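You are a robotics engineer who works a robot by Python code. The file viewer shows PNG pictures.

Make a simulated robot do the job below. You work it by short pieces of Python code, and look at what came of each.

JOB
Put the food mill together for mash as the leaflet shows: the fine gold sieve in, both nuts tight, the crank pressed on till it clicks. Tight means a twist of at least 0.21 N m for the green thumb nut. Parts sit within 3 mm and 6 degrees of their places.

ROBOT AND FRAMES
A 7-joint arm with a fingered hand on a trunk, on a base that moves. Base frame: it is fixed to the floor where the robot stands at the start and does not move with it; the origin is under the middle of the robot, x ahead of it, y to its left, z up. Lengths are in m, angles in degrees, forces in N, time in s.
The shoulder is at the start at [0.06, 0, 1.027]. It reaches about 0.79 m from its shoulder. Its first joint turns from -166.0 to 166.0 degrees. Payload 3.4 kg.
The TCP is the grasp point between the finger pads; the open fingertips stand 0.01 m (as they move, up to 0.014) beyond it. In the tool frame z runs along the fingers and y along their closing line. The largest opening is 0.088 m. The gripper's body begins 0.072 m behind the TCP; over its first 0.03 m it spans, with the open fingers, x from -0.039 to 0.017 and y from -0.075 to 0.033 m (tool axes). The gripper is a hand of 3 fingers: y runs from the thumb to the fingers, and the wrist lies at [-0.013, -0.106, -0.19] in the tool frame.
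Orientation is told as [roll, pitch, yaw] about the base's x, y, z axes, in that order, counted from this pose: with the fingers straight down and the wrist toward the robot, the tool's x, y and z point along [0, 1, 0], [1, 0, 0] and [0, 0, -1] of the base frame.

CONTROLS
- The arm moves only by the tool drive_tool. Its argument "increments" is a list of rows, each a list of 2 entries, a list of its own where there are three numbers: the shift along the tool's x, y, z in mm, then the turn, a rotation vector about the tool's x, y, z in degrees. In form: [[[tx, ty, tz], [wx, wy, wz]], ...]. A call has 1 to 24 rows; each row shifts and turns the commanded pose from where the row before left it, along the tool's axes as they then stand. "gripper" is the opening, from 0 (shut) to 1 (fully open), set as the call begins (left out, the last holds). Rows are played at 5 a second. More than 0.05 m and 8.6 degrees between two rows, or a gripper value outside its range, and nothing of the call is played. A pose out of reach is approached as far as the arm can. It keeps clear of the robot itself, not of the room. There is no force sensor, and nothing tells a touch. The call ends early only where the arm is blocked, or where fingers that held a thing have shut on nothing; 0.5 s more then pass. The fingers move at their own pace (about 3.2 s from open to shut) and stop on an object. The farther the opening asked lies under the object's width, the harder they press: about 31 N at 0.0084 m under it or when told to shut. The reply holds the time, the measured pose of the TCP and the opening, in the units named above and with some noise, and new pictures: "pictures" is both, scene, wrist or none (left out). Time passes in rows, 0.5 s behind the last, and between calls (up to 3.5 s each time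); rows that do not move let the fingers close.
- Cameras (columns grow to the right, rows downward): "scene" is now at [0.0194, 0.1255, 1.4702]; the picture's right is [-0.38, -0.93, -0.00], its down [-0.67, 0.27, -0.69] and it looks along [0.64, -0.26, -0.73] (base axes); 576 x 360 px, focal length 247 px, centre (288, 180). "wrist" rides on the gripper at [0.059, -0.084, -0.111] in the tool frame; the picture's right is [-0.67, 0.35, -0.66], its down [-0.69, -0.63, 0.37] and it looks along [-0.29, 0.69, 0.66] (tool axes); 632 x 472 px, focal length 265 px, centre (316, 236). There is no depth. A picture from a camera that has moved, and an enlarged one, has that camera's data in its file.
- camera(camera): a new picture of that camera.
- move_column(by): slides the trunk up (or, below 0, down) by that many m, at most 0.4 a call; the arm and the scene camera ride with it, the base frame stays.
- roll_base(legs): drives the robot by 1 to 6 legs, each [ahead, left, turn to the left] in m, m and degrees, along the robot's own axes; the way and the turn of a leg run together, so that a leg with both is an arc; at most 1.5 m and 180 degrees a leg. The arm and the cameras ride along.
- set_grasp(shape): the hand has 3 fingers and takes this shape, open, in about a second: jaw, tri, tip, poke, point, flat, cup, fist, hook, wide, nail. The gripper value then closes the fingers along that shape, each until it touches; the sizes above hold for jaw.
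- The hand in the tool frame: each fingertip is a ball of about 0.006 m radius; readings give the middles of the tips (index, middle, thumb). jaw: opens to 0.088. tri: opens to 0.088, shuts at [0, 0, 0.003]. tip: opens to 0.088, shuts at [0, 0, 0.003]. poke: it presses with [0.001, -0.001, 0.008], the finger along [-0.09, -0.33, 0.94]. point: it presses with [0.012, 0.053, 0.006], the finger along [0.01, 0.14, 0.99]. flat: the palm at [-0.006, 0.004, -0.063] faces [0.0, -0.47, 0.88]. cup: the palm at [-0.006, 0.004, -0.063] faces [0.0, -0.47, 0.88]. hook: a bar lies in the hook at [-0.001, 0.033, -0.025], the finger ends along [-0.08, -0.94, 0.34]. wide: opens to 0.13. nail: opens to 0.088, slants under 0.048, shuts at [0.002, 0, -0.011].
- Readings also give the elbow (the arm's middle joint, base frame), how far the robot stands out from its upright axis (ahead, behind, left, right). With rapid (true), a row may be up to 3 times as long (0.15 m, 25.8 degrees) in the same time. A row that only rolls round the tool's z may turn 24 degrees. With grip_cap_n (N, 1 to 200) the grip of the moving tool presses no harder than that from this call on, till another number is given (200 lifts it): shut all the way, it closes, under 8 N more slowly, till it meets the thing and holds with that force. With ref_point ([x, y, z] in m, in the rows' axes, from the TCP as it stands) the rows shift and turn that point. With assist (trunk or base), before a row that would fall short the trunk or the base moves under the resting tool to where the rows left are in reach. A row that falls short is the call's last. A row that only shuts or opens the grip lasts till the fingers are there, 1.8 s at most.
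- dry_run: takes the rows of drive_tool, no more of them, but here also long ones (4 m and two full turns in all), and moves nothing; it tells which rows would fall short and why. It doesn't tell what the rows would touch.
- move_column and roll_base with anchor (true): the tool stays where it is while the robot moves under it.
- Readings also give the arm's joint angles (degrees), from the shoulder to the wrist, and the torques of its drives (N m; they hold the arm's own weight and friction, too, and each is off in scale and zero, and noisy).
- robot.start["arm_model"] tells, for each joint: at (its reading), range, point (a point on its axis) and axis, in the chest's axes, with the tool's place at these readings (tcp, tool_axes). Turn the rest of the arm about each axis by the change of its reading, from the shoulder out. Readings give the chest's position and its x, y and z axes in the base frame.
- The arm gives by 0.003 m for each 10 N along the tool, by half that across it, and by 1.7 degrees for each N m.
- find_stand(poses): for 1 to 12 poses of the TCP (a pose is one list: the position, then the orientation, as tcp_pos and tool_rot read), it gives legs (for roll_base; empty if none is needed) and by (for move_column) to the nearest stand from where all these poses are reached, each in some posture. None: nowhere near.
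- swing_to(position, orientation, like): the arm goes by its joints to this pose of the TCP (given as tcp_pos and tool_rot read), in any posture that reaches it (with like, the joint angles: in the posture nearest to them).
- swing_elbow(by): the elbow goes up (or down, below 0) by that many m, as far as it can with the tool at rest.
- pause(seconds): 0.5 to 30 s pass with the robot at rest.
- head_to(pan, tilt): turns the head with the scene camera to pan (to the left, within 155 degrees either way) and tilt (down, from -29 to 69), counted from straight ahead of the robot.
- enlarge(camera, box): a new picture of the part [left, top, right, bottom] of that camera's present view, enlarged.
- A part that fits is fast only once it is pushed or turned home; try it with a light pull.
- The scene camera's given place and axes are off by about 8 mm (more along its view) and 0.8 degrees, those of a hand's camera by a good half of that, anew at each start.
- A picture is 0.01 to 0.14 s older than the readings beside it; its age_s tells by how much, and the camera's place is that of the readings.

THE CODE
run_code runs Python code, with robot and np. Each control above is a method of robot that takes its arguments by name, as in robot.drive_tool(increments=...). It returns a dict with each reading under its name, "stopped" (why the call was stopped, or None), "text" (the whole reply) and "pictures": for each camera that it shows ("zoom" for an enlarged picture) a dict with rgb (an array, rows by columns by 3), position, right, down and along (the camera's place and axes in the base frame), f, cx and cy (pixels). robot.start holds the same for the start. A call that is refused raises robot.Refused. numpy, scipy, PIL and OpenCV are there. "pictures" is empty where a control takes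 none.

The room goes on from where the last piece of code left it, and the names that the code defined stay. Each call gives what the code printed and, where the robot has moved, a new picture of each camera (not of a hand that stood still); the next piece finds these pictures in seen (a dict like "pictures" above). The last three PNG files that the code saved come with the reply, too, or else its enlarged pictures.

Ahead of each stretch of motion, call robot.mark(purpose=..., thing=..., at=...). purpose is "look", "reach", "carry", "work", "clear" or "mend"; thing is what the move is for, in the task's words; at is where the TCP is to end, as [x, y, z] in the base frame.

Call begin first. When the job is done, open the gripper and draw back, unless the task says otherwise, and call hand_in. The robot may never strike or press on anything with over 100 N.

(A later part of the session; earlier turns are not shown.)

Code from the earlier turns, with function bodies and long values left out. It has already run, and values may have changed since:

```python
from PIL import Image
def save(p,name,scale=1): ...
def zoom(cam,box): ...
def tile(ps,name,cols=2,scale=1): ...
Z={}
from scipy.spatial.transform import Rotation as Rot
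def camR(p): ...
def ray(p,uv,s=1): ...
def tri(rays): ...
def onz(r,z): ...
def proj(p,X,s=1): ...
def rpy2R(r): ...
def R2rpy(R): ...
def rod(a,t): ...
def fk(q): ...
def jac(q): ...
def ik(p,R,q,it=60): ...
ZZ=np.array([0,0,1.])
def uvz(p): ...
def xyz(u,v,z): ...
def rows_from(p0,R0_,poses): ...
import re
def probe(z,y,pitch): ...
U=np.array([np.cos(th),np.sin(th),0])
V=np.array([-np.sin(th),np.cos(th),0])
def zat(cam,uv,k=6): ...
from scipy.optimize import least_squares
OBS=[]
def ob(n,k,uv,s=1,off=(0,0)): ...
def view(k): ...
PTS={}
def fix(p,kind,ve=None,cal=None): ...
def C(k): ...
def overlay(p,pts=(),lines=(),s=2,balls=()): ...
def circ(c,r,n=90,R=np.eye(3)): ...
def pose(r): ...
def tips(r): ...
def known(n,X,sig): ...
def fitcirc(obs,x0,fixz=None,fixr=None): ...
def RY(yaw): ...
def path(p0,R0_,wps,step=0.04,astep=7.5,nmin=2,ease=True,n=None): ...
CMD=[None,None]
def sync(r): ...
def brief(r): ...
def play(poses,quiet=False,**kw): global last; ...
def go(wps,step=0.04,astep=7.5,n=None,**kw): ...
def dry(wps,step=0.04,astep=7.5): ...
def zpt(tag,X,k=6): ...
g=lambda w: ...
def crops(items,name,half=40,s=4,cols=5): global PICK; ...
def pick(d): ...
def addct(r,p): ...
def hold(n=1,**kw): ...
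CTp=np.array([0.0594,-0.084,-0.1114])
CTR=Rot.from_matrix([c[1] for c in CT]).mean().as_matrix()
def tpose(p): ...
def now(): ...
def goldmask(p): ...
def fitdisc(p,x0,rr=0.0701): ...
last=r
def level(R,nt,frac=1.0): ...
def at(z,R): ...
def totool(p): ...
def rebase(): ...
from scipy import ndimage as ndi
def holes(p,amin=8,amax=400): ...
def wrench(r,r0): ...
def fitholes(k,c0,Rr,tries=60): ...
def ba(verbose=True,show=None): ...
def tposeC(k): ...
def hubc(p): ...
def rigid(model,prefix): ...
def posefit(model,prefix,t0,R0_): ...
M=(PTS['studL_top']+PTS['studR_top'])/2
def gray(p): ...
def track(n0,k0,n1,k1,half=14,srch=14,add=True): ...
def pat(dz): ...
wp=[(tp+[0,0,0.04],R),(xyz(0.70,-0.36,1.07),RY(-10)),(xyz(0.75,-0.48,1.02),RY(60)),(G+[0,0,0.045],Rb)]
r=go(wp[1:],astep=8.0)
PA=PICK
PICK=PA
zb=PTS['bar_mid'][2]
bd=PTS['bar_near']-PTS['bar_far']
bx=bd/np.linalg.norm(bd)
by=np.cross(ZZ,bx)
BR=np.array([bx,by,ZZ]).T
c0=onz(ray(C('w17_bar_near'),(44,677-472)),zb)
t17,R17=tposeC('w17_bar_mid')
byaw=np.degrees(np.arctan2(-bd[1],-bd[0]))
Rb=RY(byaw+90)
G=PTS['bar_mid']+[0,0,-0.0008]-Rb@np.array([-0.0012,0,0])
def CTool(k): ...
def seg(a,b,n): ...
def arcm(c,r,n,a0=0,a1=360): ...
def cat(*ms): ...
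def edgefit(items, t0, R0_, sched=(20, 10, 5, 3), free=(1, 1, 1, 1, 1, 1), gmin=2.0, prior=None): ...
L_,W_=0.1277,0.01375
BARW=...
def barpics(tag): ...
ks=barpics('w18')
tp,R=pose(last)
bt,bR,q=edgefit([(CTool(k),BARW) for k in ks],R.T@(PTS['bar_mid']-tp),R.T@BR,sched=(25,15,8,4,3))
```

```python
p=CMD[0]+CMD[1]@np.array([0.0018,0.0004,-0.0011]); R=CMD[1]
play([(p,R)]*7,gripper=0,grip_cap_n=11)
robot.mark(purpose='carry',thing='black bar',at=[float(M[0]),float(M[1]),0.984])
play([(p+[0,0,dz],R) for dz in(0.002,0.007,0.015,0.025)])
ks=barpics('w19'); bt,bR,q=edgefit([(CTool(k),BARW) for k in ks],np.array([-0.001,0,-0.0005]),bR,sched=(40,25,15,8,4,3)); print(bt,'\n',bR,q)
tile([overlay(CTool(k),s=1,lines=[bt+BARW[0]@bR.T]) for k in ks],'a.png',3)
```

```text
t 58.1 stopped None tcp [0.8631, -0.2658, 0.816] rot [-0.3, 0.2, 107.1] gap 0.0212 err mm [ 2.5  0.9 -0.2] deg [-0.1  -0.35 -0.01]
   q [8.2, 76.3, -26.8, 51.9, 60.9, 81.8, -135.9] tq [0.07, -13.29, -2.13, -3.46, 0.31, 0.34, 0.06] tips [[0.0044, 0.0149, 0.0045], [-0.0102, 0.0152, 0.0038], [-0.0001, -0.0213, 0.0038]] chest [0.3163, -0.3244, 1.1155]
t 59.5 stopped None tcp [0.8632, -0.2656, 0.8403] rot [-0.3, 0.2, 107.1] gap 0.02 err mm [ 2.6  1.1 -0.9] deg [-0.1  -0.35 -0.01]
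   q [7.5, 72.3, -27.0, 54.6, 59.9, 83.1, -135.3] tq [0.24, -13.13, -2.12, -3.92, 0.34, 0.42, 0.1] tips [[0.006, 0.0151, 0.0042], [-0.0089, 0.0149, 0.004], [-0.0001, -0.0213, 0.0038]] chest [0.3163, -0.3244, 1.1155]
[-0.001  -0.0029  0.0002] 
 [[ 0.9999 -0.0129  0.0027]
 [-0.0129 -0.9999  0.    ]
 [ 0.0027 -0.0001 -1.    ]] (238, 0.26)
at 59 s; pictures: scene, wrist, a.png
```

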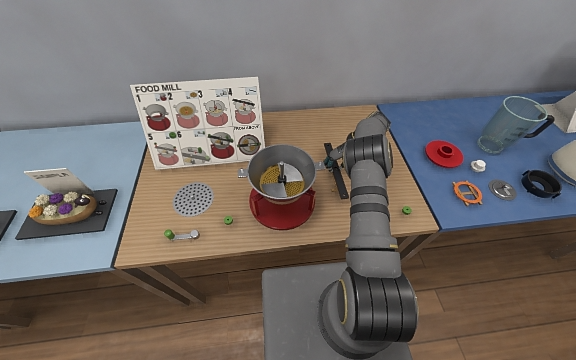

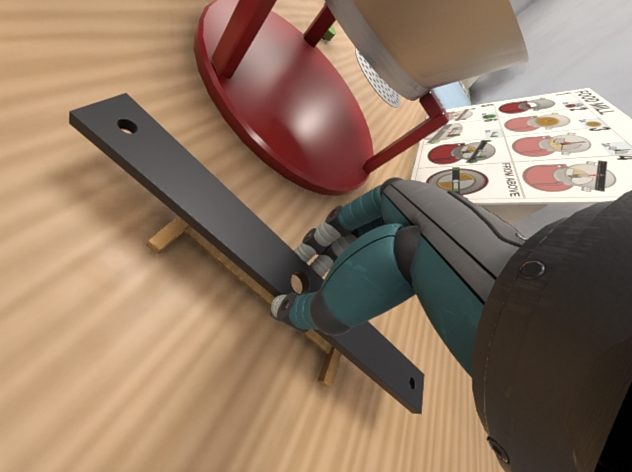

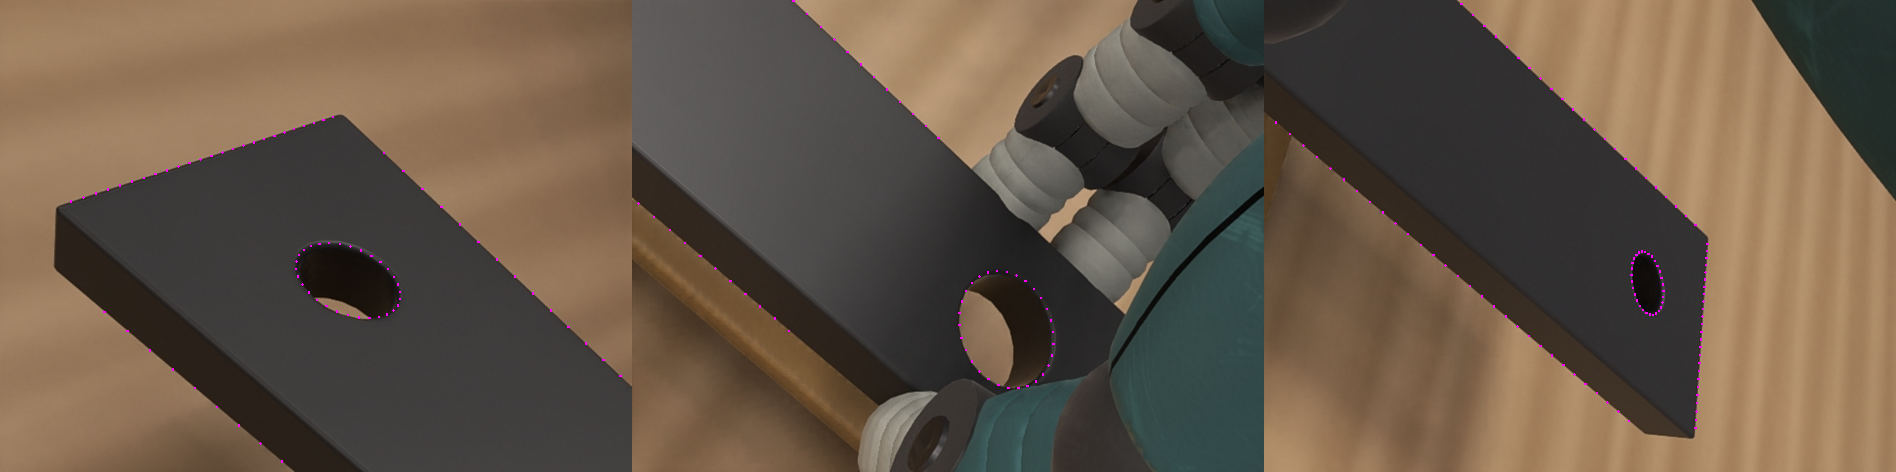

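```python
mx=PTS['studL_top']-PTS['studR_top']; mx[2]=0; mx/=np.linalg.norm(mx); MR=np.array([mx,np.cross(ZZ,mx),ZZ]).T; M=(PTS['studL_top']+PTS['studR_top'])/2
Rm_=MR@bR.T; print(R2rpy(Rm_))
def bat(z): return np.array([M[0],M[1],z])-Rm_@bt
tp,R=pose(last); CMD[0],CMD[1]=tp.copy(),R.copy()
wp=[(tp+[0,0,0.12]-0.005*V,R),(xyz(0.755,-0.465,1.04),RY(92)),(xyz(0.69,-0.31,1.05),RY(28)),(bat(1.021),Rm_)]
if dry(wp+[(bat(0.984),Rm_)]):
    r=go(wp,step=0.03,astep=6); print(uvz(r['elbow'])); now()
    ks=barpics('w20'); bt,bR,q=edgefit([(CTool(k),BARW) for k in ks],bt,bR,sched=(25,15,8,4,3)); print(bt,'\n',bR,q)
    zpt('s20_mill',M); zpt('w20_sl',PTS['studL_top'],5); zpt('w20_sr',PTS['studR_top']); zpt('w20_sh',PTS['shaft'])
    tile([overlay(CTool(k),s=1,lines=[bt+BARW[0]@bR.T]) for k in('w20_sl','w20_sh','w20_sr')],'a.png',2)
    save(Z['s20_mill'],'b.png',2)
```

```text
[ 0.1531 -0.0013 15.5535]
19 every row is in reach
t 64.4 stopped None tcp [0.7241, -0.0934, 1.0233] rot [0.2, 0.2, 15.5] gap 0.0212 err mm [-0.8  0.2  2.1] deg [-0.01  0.21 -0.05]
   q [-51.5, 1.4, -32.0, 126.4, -31.8, 20.0, 46.1] tq [-0.07, -5.28, -0.44, -4.3, -0.11, -0.45, 0.09] tips [[0.0045, 0.0146, 0.0041], [-0.0089, 0.0149, 0.004], [0.001, -0.0212, 0.002]] chest [0.3159, -0.3243, 1.1147]
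[ 0.3156 -0.379   1.3763]
cam-derived tcp [ 0.724  -0.0934  1.0233] uv [ 0.6752 -0.2776] rpy [ 0.11  0.29 15.67] err [-0.9  0.3  2.1] [-0.12  0.27  0.11]
[-0.0006 -0.0019  0.    ] 
 [[ 0.9993 -0.0325 -0.0197]
 [-0.0332 -0.9988 -0.0362]
 [-0.0185  0.0369 -0.9991]] (121, 1.06)
at 64 s; pictures: scene, wrist, a.png, b.png
```

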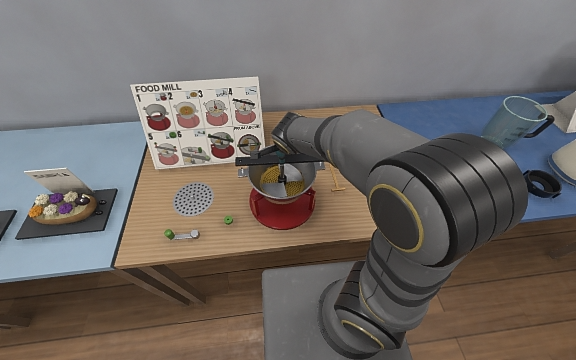

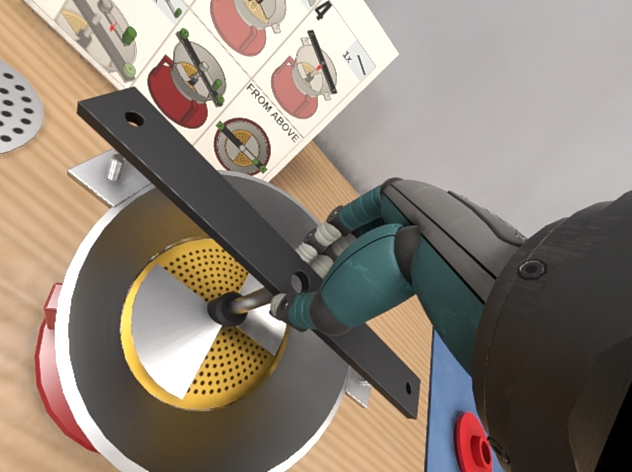

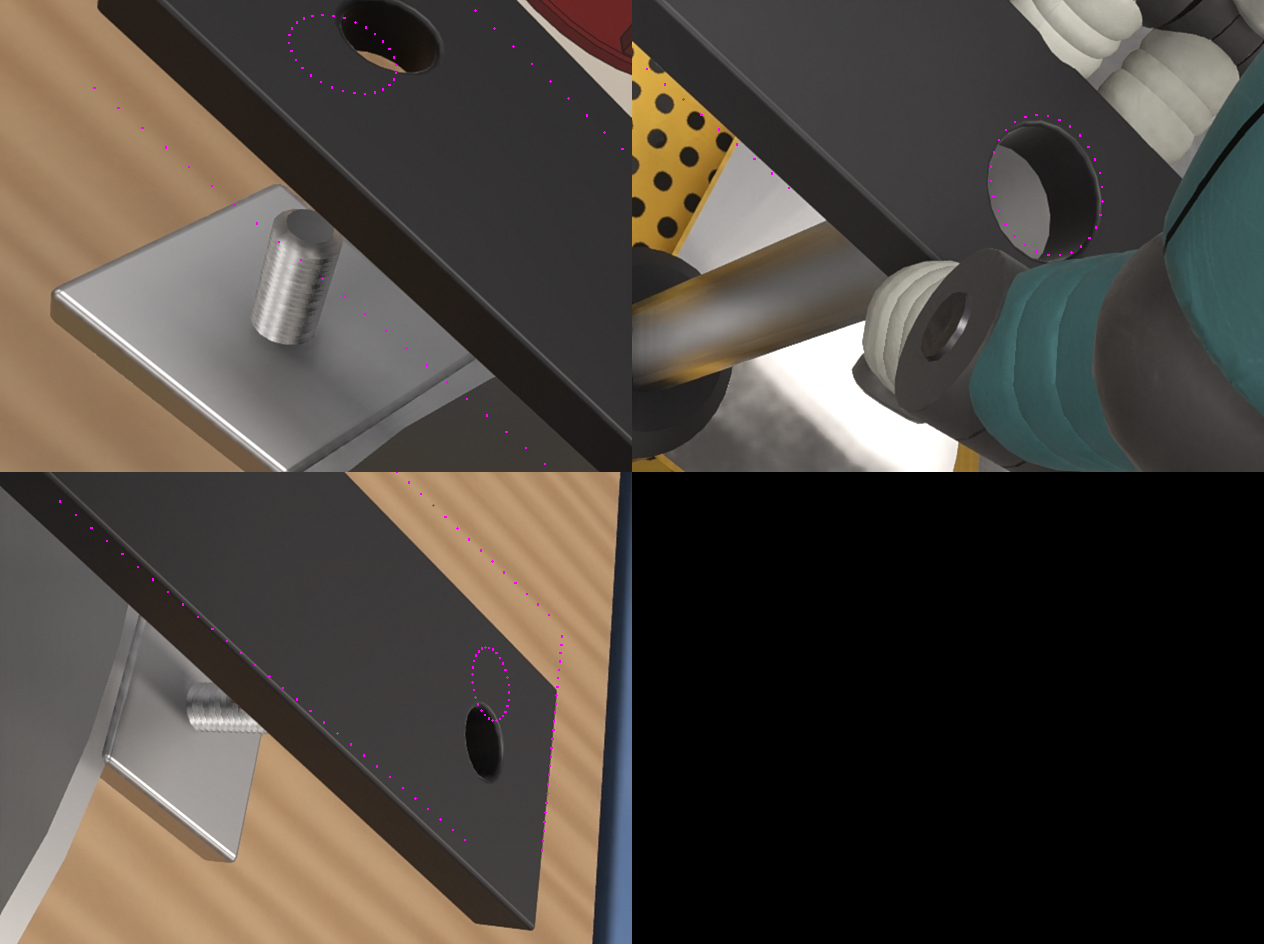

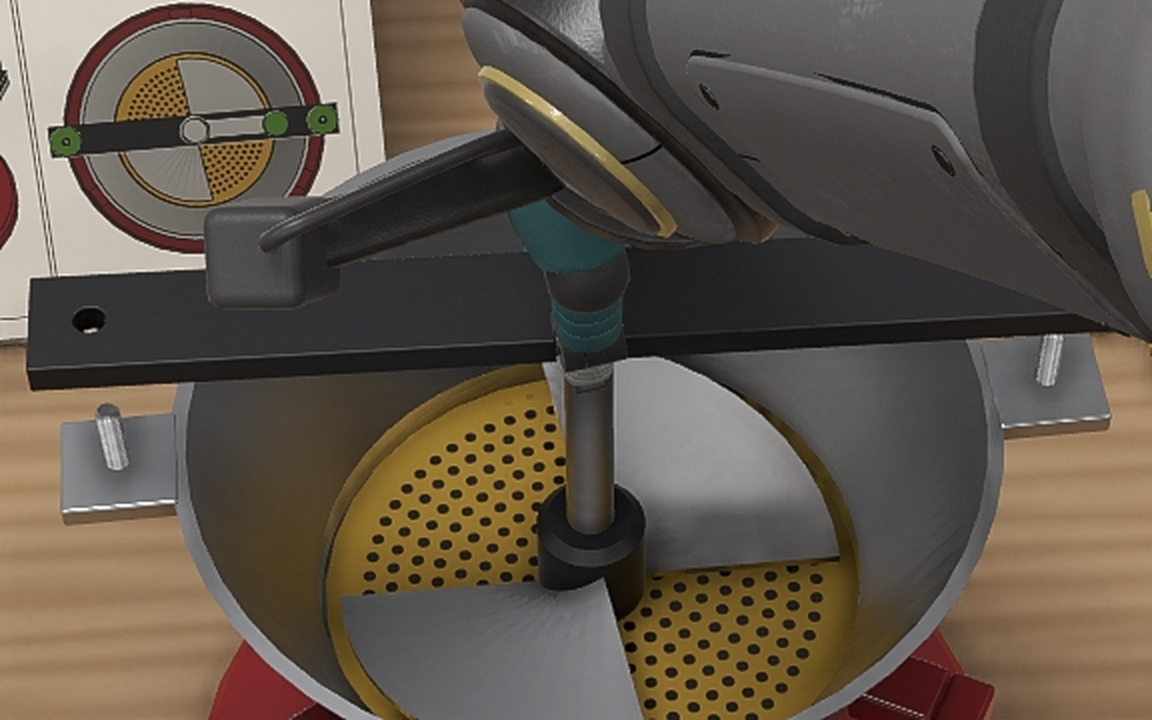

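```python
def pnp(obs,t0,R0_,wr=0.002):
    rs=[(np.array(m,float),ray(p,uv)) for m,p,uv in obs]
    def res(x):
        RR=Rot.from_rotvec(x[3:]).as_matrix()@R0_
        return np.concatenate([np.cross(d,x[:3]+RR@m-o) for m,(o,d) in rs]+[wr*x[3:]])
    s=least_squares(res,np.r_[t0,0,0,0],x_scale=1e-3); return s.x[:3],Rot.from_rotvec(s.x[3:]).as_matrix()@R0_
bt,bR=pnp([([0.114,0,0],CTool('w20_sl'),(390,33)),([0,0,0],CTool('w20_sh'),(1044-632,192)),([-0.114,0,0],CTool('w20_sr'),(484,743-472))],bt,np.diag([1.,-1,-1]))
bt,bR,q=edgefit([(CTool(k),BARW) for k in ks],bt,bR,sched=(12,8,4,3)); print(bt,'\n',bR,q)
# mill model from an earlier calibrated view
MO=np.array([M[0],M[1],PTS['studL_base'][2]])
zpt('w20_m1',MO+0.07*mx-0.05*U,2.5); zpt('w20_m2',MO-0.06*mx-0.06*U,2.5); zpt('w20_m3',MO+0.05*mx+0.085*U,5);zpt('w20_m4',MO+0.02*mx-0.1*U,2.5)
ob('studL_top','w20_sl',(310,228)); ob('studL_top','s20_mill',(108,410),2)
tp,R=tpose(Z['w20_sl'])
RIM=cat(arcm([0,0,0],0.0978,240),arcm([0,0,0],0.1008,240))
STUD=cat(arcm([0.114,0,0.0191],0.0020,24),arcm([-0.114,0,0.0191],0.0020,24))
mt,mR,q=edgefit([(CTool(k),RIM) for k in('w20_m1','w20_m2','w20_m3','w20_m4')]+[(CTool('w20_sl'),STUD)],R.T@(MO-tp),R.T@MR,sched=(6,4,3)); print(mt,'\n',mR,q, R.T@(MO-tp))
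SB=cat(STUD,arcm([0.114,0,0],0.003,24),arcm([-0.114,0,0],0.003,24))
tile([overlay(CTool(k),s=1,lines=[bt+BARW[0]@bR.T,mt+RIM[0]@mR.T,mt+SB[0]@mR.T]) for k in('w20_sl','w20_sr','w20_m1','w20_m2','w20_m3','w20_m4')],'a.png',3)
print('bar in mill',1000*mR.T@(bt-mt),Rot.from_matrix(mR.T@bR).as_euler('xyz',degrees=True))
```

```text
[-0.0007 -0.0028 -0.    ] 
 [[ 0.9996  0.0182 -0.0203]
 [ 0.0183 -0.9998  0.004 ]
 [-0.0203 -0.0043 -0.9998]] (238, 0.25)
[-0.0006 -0.0024  0.0481] 
 [[ 1.     -0.0028 -0.0007]
 [-0.0028 -1.     -0.0077]
 [-0.0007  0.0077 -1.    ]] (251, 0.45) [-0.0016 -0.0018  0.0472]
bar in mill [-0.083   0.0268 48.1049] [ 0.6879 -1.1112 -1.2146]
at 64 s; pictures: a.png
```

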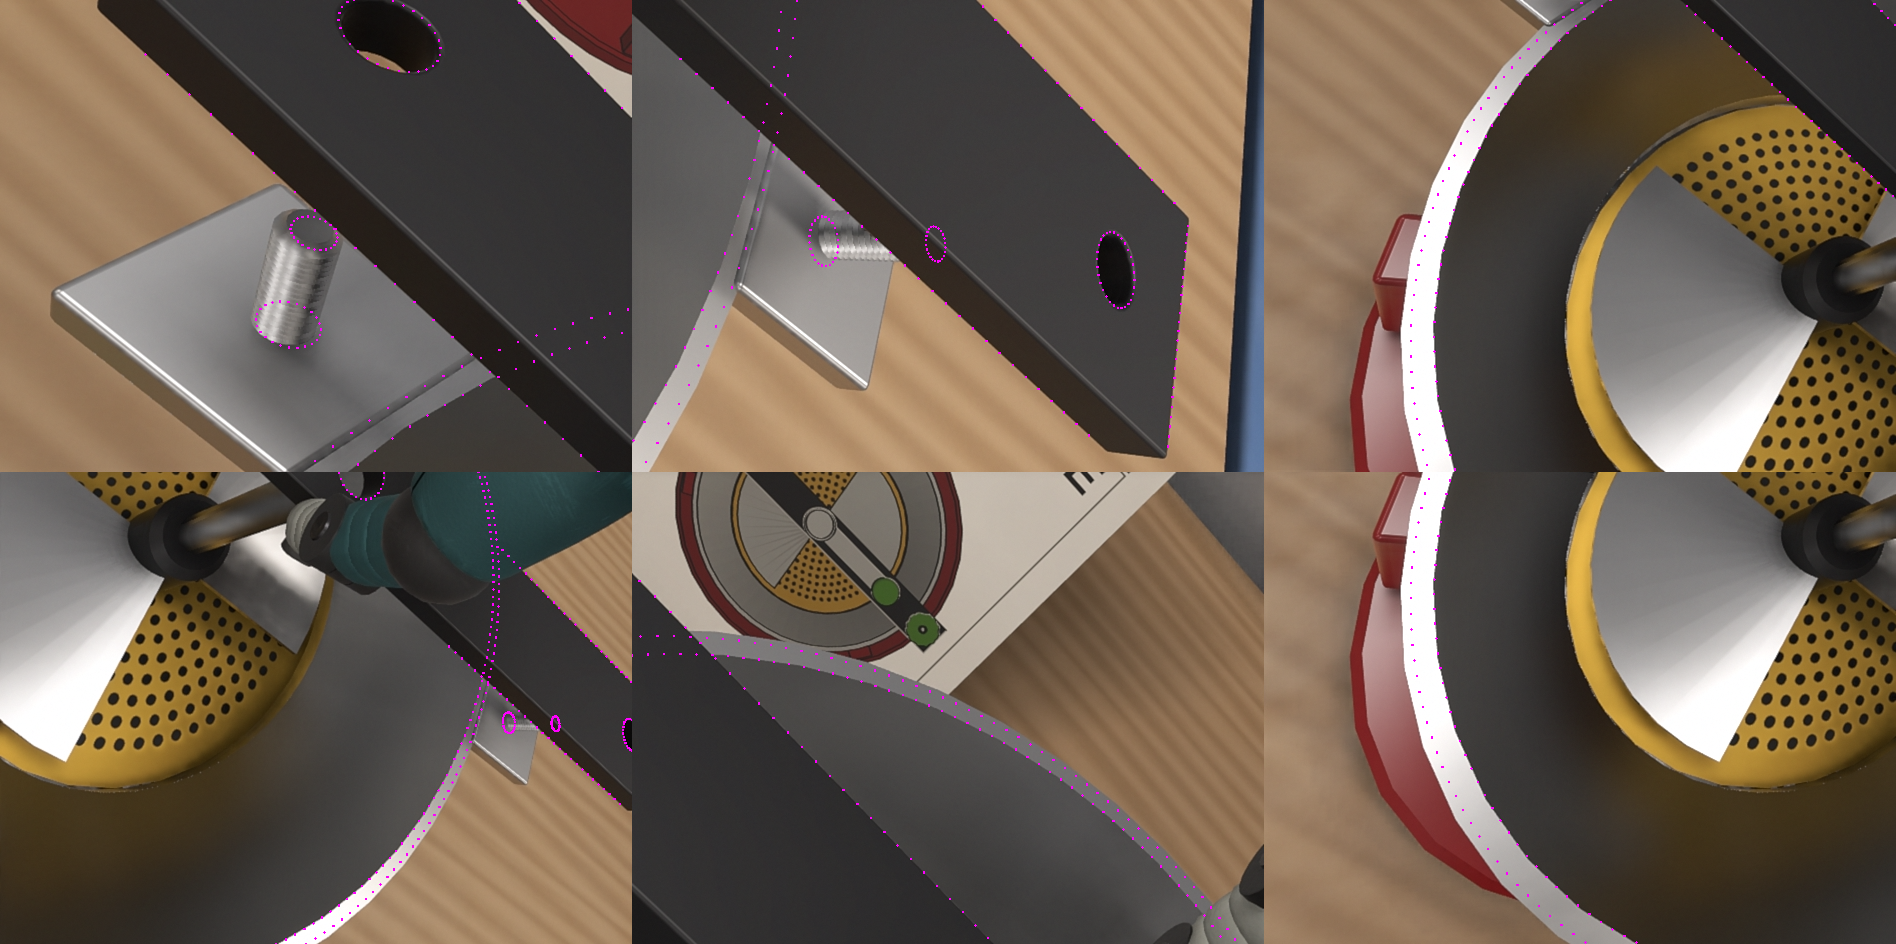

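```python
for k,s,uvs in [('s1_mill',2,[(54,341),(56,429),(1077,251),(1095,334)]),('w1_stud',1,[(480,313),(379,373),(263,277)])]:
    print(k,[np.round(1000*MR.T@(onz(ray(C(k),uv,s),MO[2])-MO),1) for uv in uvs])
LX,LY=0.1275,0.0140
def lugs(sg):
    return cat(seg([sg*0.104,-LY,0],[sg*LX,-LY,0],16),seg([sg*LX,-LY,0],[sg*LX,LY,0],20))
RIM=cat(arcm([0,0,0],0.0978,240),arcm([0,0,0],0.1018,100,12,168),arcm([0,0,0],0.1018,100,192,348))
MW=cat(STUD,lugs(1),lugs(-1),RIM)
for free in((1,1,1,1,1,1),(1,1,1,0,0,1)):
    mt,mR,q=edgefit([(CTool(k),RIM) for k in('w20_m1','w20_m2','w20_m3')]+[(CTool(k),MW) for k in('w20_sl','w20_sr')],R.T@(MO-tp),R.T@MR,sched=(8,5,3),free=free); print(mt,q)
    print('bar in mill',1000*mR.T@(bt-mt),Rot.from_matrix(mR.T@bR).as_euler('xyz',degrees=True))
# scene cross-check
st,sR,q=edgefit([(C('s20_mill'),MW)],MO,MR,sched=(3,2),free=(1,1,0,0,0,1)); print('scene mill shift',1000*(st-MO),q)
Bw=st+sR@mR.T@(bt-mt); BRw=sR@mR.T@bR
tile([overlay(CTool(k),s=1,lines=[mt+MW[0]@mR.T,mt+SB[0]@mR.T]) for k in('w20_sl','w20_sr')],'a.png',2,1.3)
Image.fromarray(overlay(C('s20_mill'),s=3,lines=[Bw+BARW[0]@BRw.T,st+MW[0]@sR.T])[300:850]).save('b.png')
```

```text
s1_mill [array([127.7, -13. ,   0. ]), array([127.2,  14.4,   0. ]), array([-128.6,  -12.6,    0. ]), array([-127.6,   14.4,    0. ])]
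w1_stud [array([-128.4,  -12.6,    0. ]), array([-127.9,   14.2,    0. ]), array([-101.1,   14.2,    0. ])]
[-0.0005 -0.0024  0.048 ] (325, 0.29)
bar in mill [-0.2049  0.1822 48.0226] [ 0.553  -1.1286 -1.5581]
[-0.0003 -0.0023  0.048 ] (324, 0.37)
bar in mill [-0.4295  0.2834 48.0419] [ 0.5442 -1.2667 -1.5283]
scene mill shift [-0.9114 -0.4769  0.    ] (373, 0.27)
at 64 s; pictures: a.png, b.png
```

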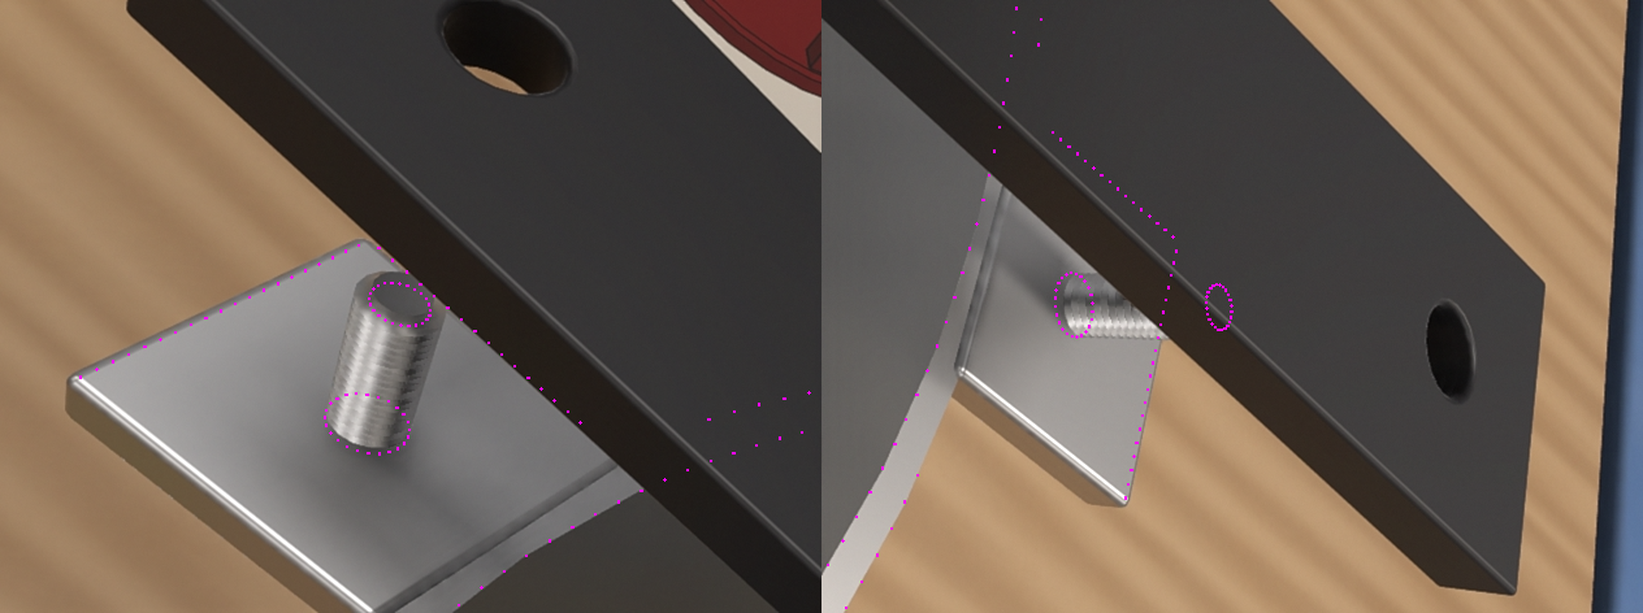

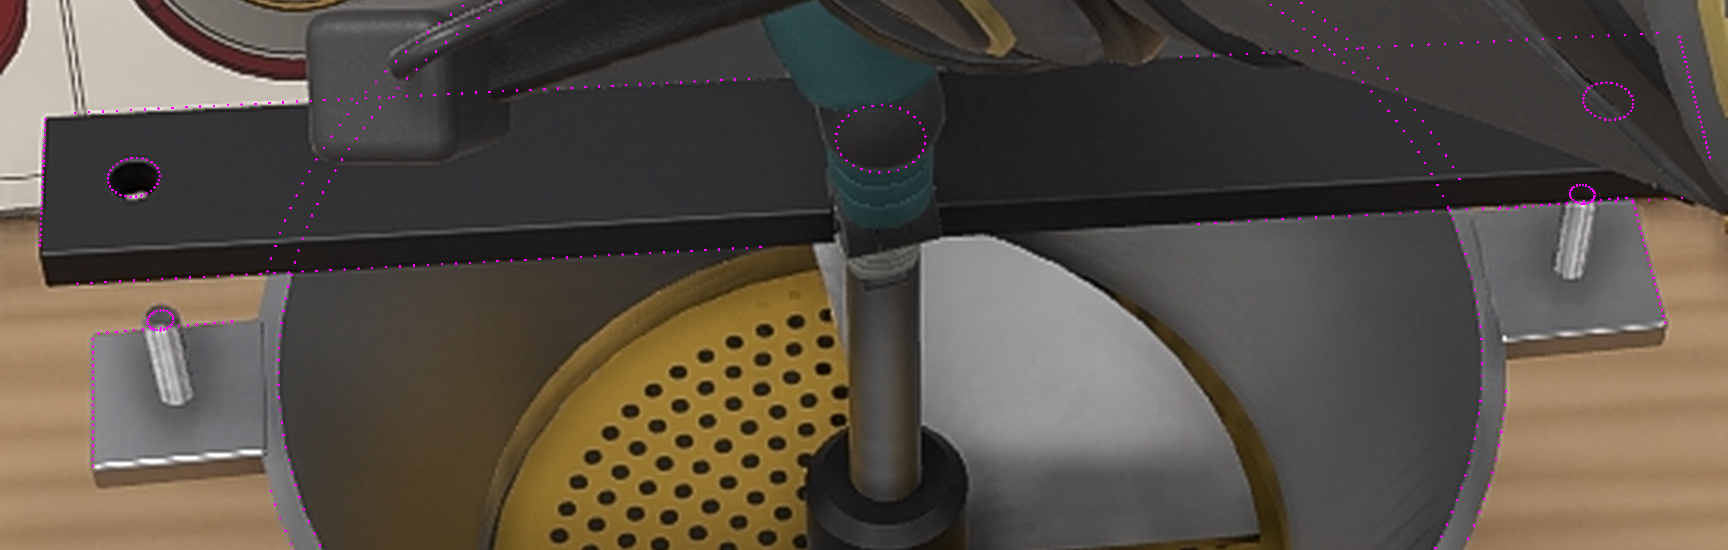

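```python
LX,LY=0.1280,0.0137; MW=cat(STUD,lugs(1),lugs(-1),RIM)
def relmove(ot,oR,tt,tR):
    # tool pose (in the commanded frame) that brings a held thing at (ot,oR) in the tool to (tt,tR), given in the present tool frame
    dR=tR@oR.T; return CMD[0]+CMD[1]@(tt-dR@ot),CMD[1]@dR
def measure_bar(tag,mt0,mR0):
    global bt,bR,mt,mR
    ks=barpics(tag); bt,bR,q=edgefit([(CTool(k),BARW) for k in ks],bt,bR,sched=(20,12,8,4,3)); print('bar',bt,q)
    F_=robot.camera(camera='wrist')['pictures']['wrist']; Z[tag+'_full']=F_
    for nme,X,kk in [('m1',[0.07,0.05,0],2.5),('m2',[-0.06,0.06,0],2.5),('m3',[0.03,-0.093,0],4),('sl',[0.114,0,0.015],5),('sr',[-0.114,0,0.015],6)]:
        Z[f'{tag}_{nme}']=zat('wrist',proj(CTool(F_),mt0+mR0@np.array(X)),kk)
    mt,mR,q=edgefit([(CTool(f'{tag}_{k}'),RIM) for k in('m1','m2','m3')]+[(CTool(f'{tag}_{k}'),MW) for k in('sl','sr')],mt0,mR0,sched=(8,5,3),free=(1,1,1,0,0,1)); print('mill',mt,mt-mt0,q)
    print('bar in mill',1000*mR.T@(bt-mt),Rot.from_matrix(mR.T@bR).as_euler('xyz',degrees=True))
    tile([overlay(CTool(f'{tag}_{k}'),s=1.3,lines=[bt+BARW[0]@bR.T,mt+MW[0]@mR.T,mt+SB[0]@mR.T]) for k in('sl','sr','b')],'a.png',2)
c0,cR0=CMD[0].copy(),CMD[1].copy()
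ps=[relmove(bt,bR,mt+mR@np.array([0,0,h]),mR) for h in(0.045,0.041,0.038,0.035,0.032,0.030)]
play(ps)
measure_bar('w21',CMD[1].T@(c0+cR0@mt-CMD[0]),CMD[1].T@cR0@mR)
zpt('s21_mill',M); st,sR,q=edgefit([(C('s21_mill'),MW)],MO,MR,sched=(3,2),free=(1,1,0,0,0,1)); print('scene mill shift',1000*(st-MO),q)
Bw=st+sR@mR.T@(bt-mt); BRw=sR@mR.T@bR
Image.fromarray(overlay(C('s21_mill'),s=3,lines=[Bw+BARW[0]@BRw.T,st+MW[0]@sR.T])[300:850]).save('b.png')
```

```text
t 66.7 stopped None tcp [0.7241, -0.0931, 1.005] rot [-0.9, -0.3, 17.2] gap 0.0212 err mm [-1.  -0.1  1.8] deg [0.16 0.28 0.13]
   q [-51.3, 4.1, -32.2, 127.7, -34.7, 16.0, 48.1] tq [0.41, -6.07, -0.9, -4.26, -0.03, -0.4, 0.03] tips [[0.0045, 0.0146, 0.0041], [-0.0089, 0.0149, 0.004], [0.001, -0.0212, 0.002]] chest [0.3159, -0.3242, 1.1147]
bar [-0.0007 -0.0028 -0.    ] (238, 0.27)
mill [ 0.0002 -0.0034  0.03  ] [ 0.0003 -0.0005 -0.    ] (257, 0.33)
bar in mill [-0.279  -0.4635 30.0042] [-0.0358 -0.0565 -1.4881]
scene mill shift [-1.0357 -0.4749  0.    ] (358, 0.22)
at 67 s; pictures: scene, wrist, a.png, b.png
```

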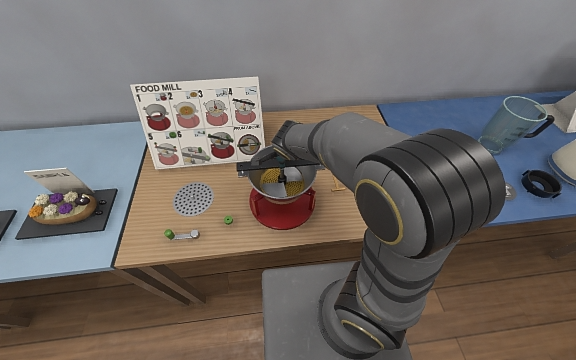

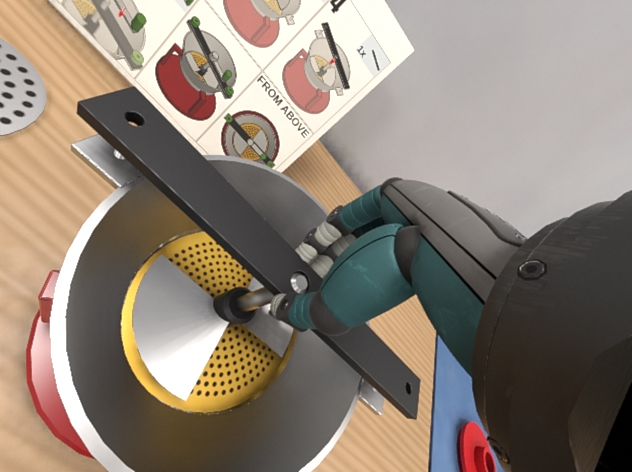

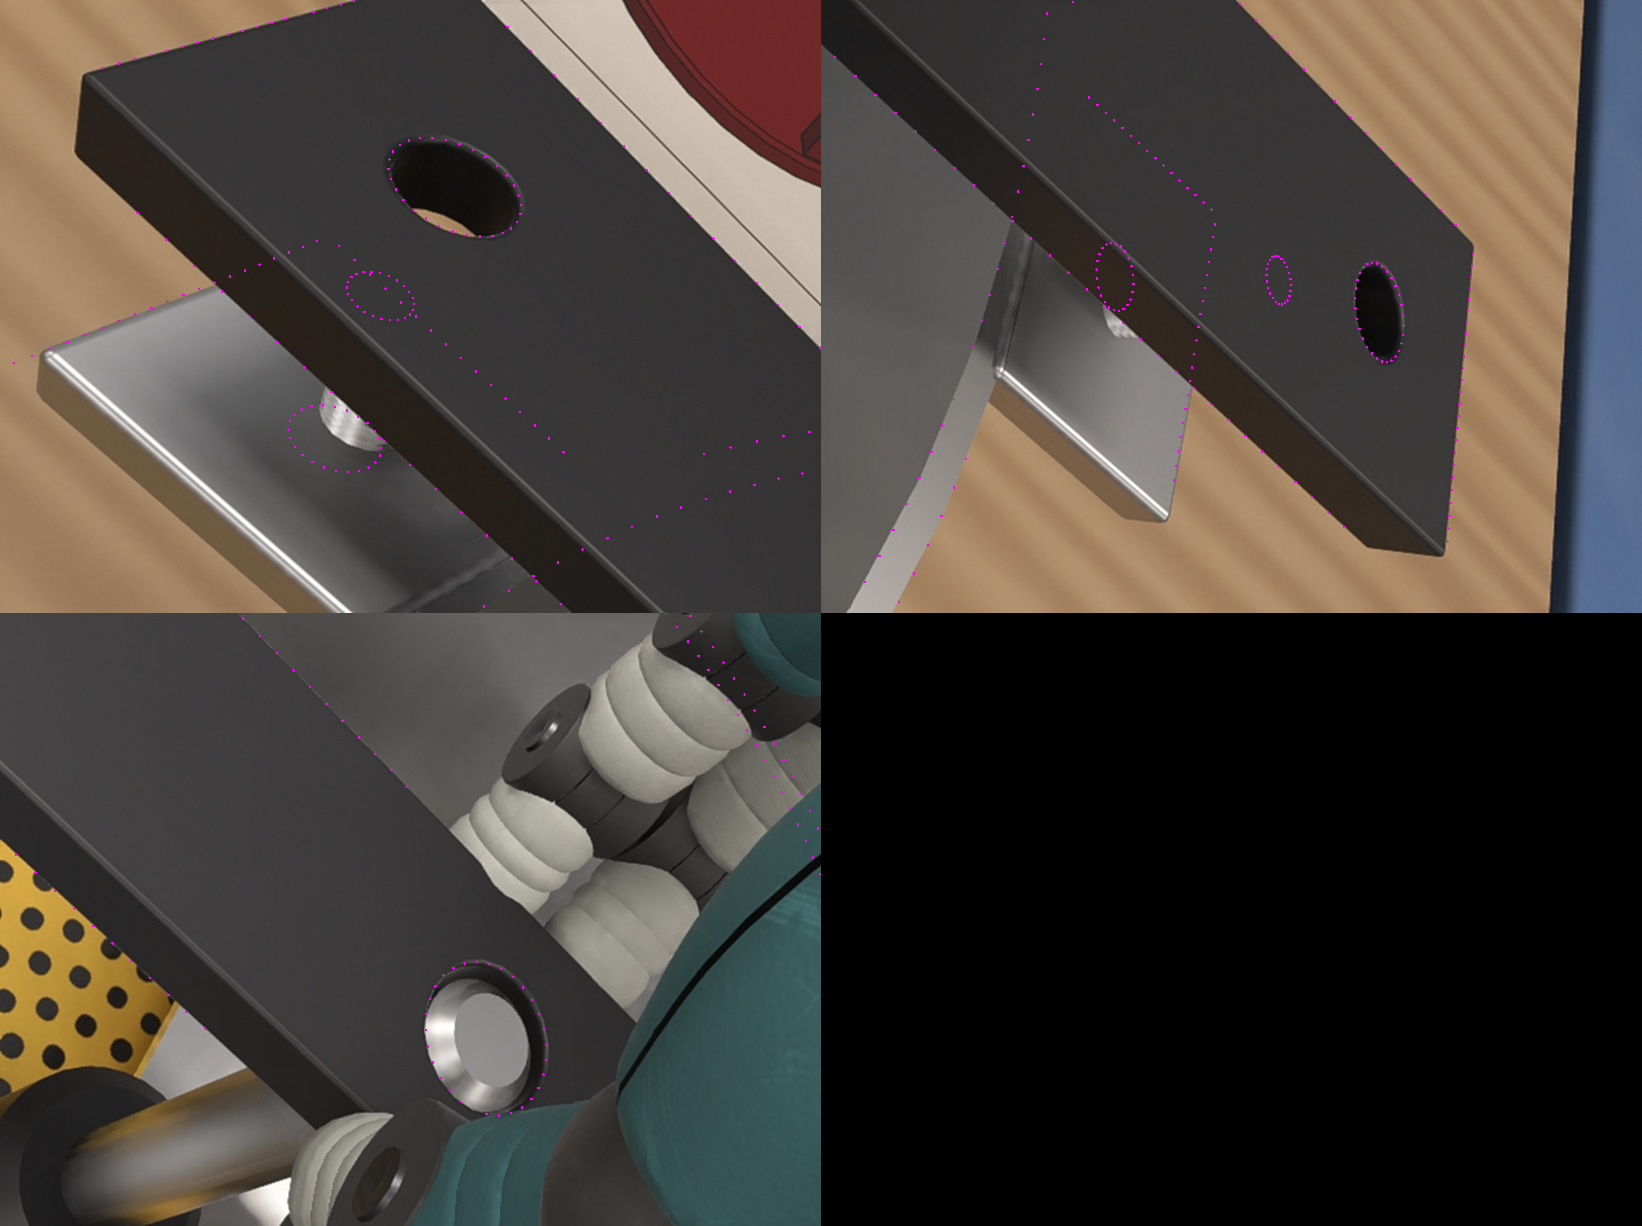

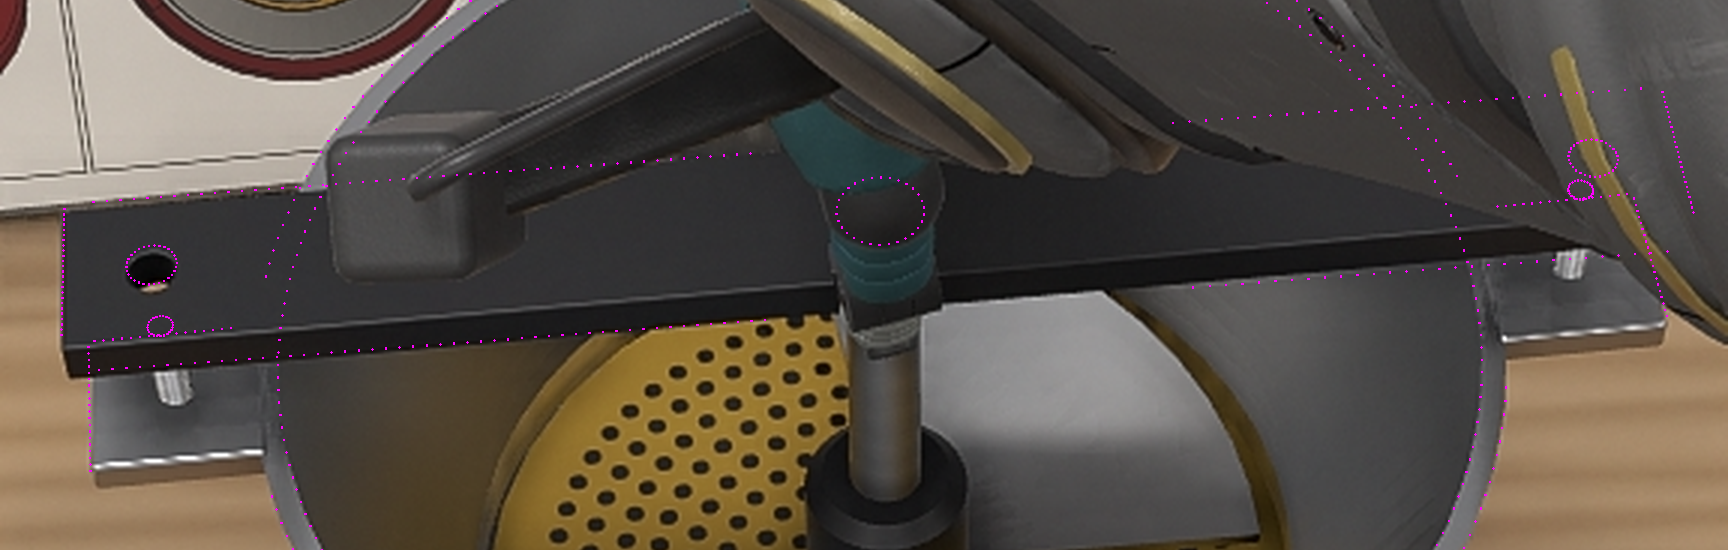

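```python
def inmill(k,uv,s=1,z=0):
    o,d=ray(CTool(k),uv,s); return onz((mR.T@(o-mt),mR.T@d),z)
a=inmill('w21_sl',(40,353),1.3);b=inmill('w21_sr',(1170-821,520),1.3); print(a,b); yw=np.arctan2((a-b)[1],(a-b)[0]); print(np.degrees(yw))
mR=mR@Rot.from_euler('z',yw).as_matrix()
print('bar in mill',1000*mR.T@(bt-mt),Rot.from_matrix(mR.T@bR).as_euler('xyz',degrees=True))
tile([overlay(CTool(f'w21_{k}'),s=1,lines=[mt+MW[0]@mR.T,mt+SB[0]@mR.T]) for k in('sl','sr')],'a.png',2)
```

```text
[0.128  0.0107 0.    ] [-0.1283  0.016   0.    ]
-1.1869578669342713
bar in mill [-0.2694 -0.4692 30.0042] [-0.0358 -0.0565 -0.3012]
at 67 s; pictures: a.png
```

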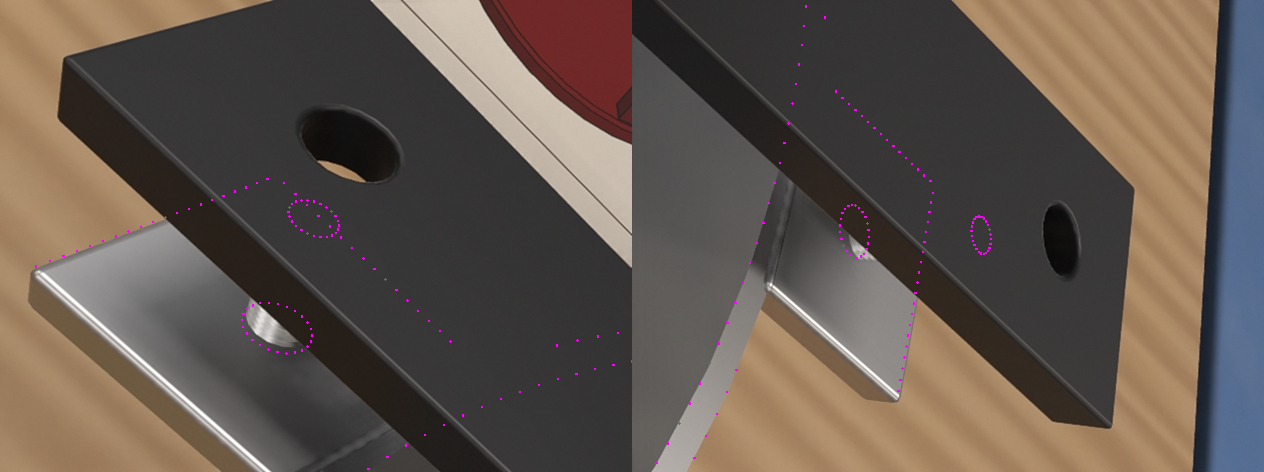

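```python
mRt=mR@Rot.from_euler('z',-0.08,degrees=True).as_matrix()
c0,cR0=CMD[0].copy(),CMD[1].copy()
ps=[relmove(bt,bR,mt+mR@np.array([-0.0002,-0.0002,h]),mRt) for h in(0.029,0.0275,0.0255,0.023,0.019,0.015,0.011,0.0088)]
play(ps)
mt,mR=CMD[1].T@(c0+cR0@mt-CMD[0]),CMD[1].T@cR0@mR
ks=barpics('w22'); bt,bR,q=edgefit([(CTool(k),BARW) for k in ks],bt,bR,sched=(20,12,8,4,3)); print('bar',bt,q)
print('bar in mill',1000*mR.T@(bt-mt),Rot.from_matrix(mR.T@bR).as_euler('xyz',degrees=True))
zpt('s22_mill',M)
tile([Z[k] for k in ks]+[Z['s22_mill']],'a.png',2,1.2)
```

```text
t 68.5 stopped None tcp [0.7246, -0.093, 0.9843] rot [-0.9, -0.3, 17.1] gap 0.0212 err mm [-0.3 -0.   2.4] deg [ 0.22  0.26 -0.19]
   q [-52.7, 7.9, -33.7, 128.8, -38.8, 11.8, 54.1] tq [-0.33, -5.3, -0.74, -3.41, -0.08, -0.31, 0.09] tips [[0.0057, 0.0153, 0.0037], [-0.0101, 0.0148, 0.0045], [0.0003, -0.0204, 0.002]] chest [0.3158, -0.3243, 1.1147]
bar [-0.001  -0.0028 -0.0001] (230, 0.28)
bar in mill [-0.5444 -0.2279  8.8853] [ 0.0075  0.1775 -0.0547]
at 69 s; pictures: scene, wrist, a.png
```

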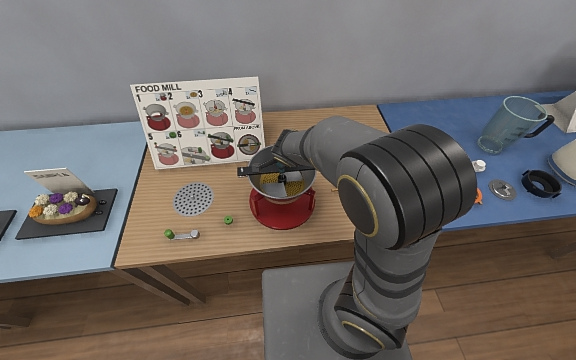

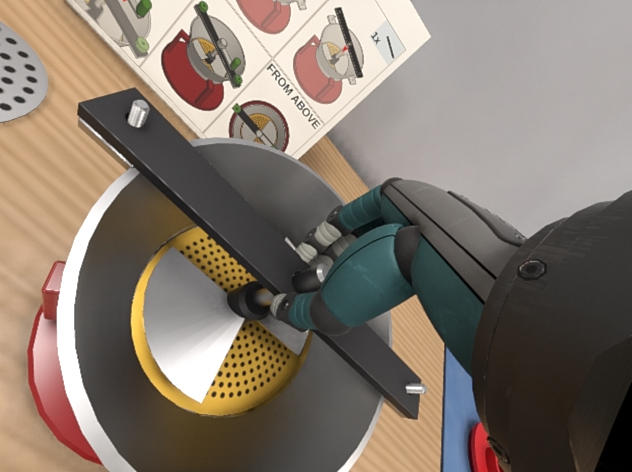

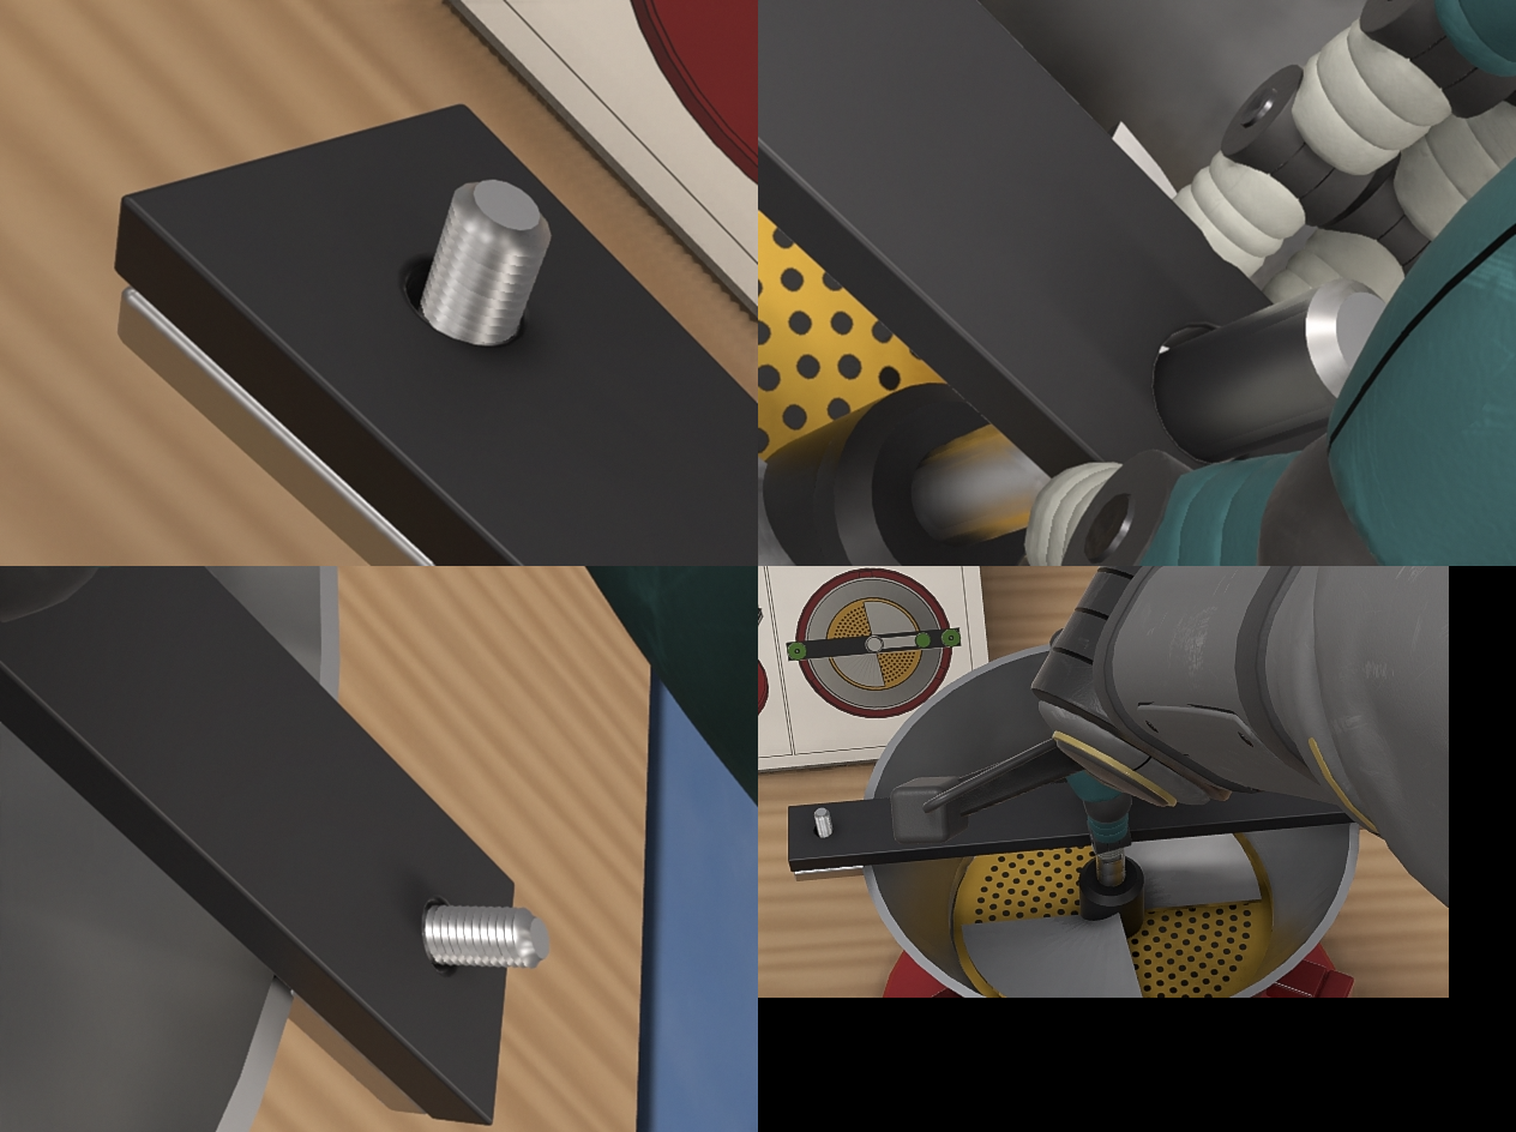

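```python
r=robot.camera(camera='wrist'); print([k for k in r])
tp,R=pose(last)
for nme in('studR_top','studL_top'):
    S=PTS[nme]+[0,0,0.01]
    for seq in (list(range(30,200,10)),[60,110]+list(range(80,-60,-20))+list(range(-60,-200,-10))):
        ps=[(tp+[0,0,0.06],R),(S+[0,0,0.03],RY(17))]+[(S,RY(y)) for y in seq]; ps=ps[:24]
        r=robot.dry_run(increments=rows_from(tp,R,ps)); t=r.get('would fall short','ok'); m=re.search(r'\(row (\d+): ([^;]*)',t)
        print(nme,(seq[int(m.group(1))-3],m.group(2)) if m else t)
```

```text
['stopped', 'text', 'taken', 'pictures']
studR_top ok
studR_top ok
studL_top ok
studL_top (-130, 'joint 6 at its end (1 is at the shoulder)')
at 69 s; pictures: scene, wrist
```

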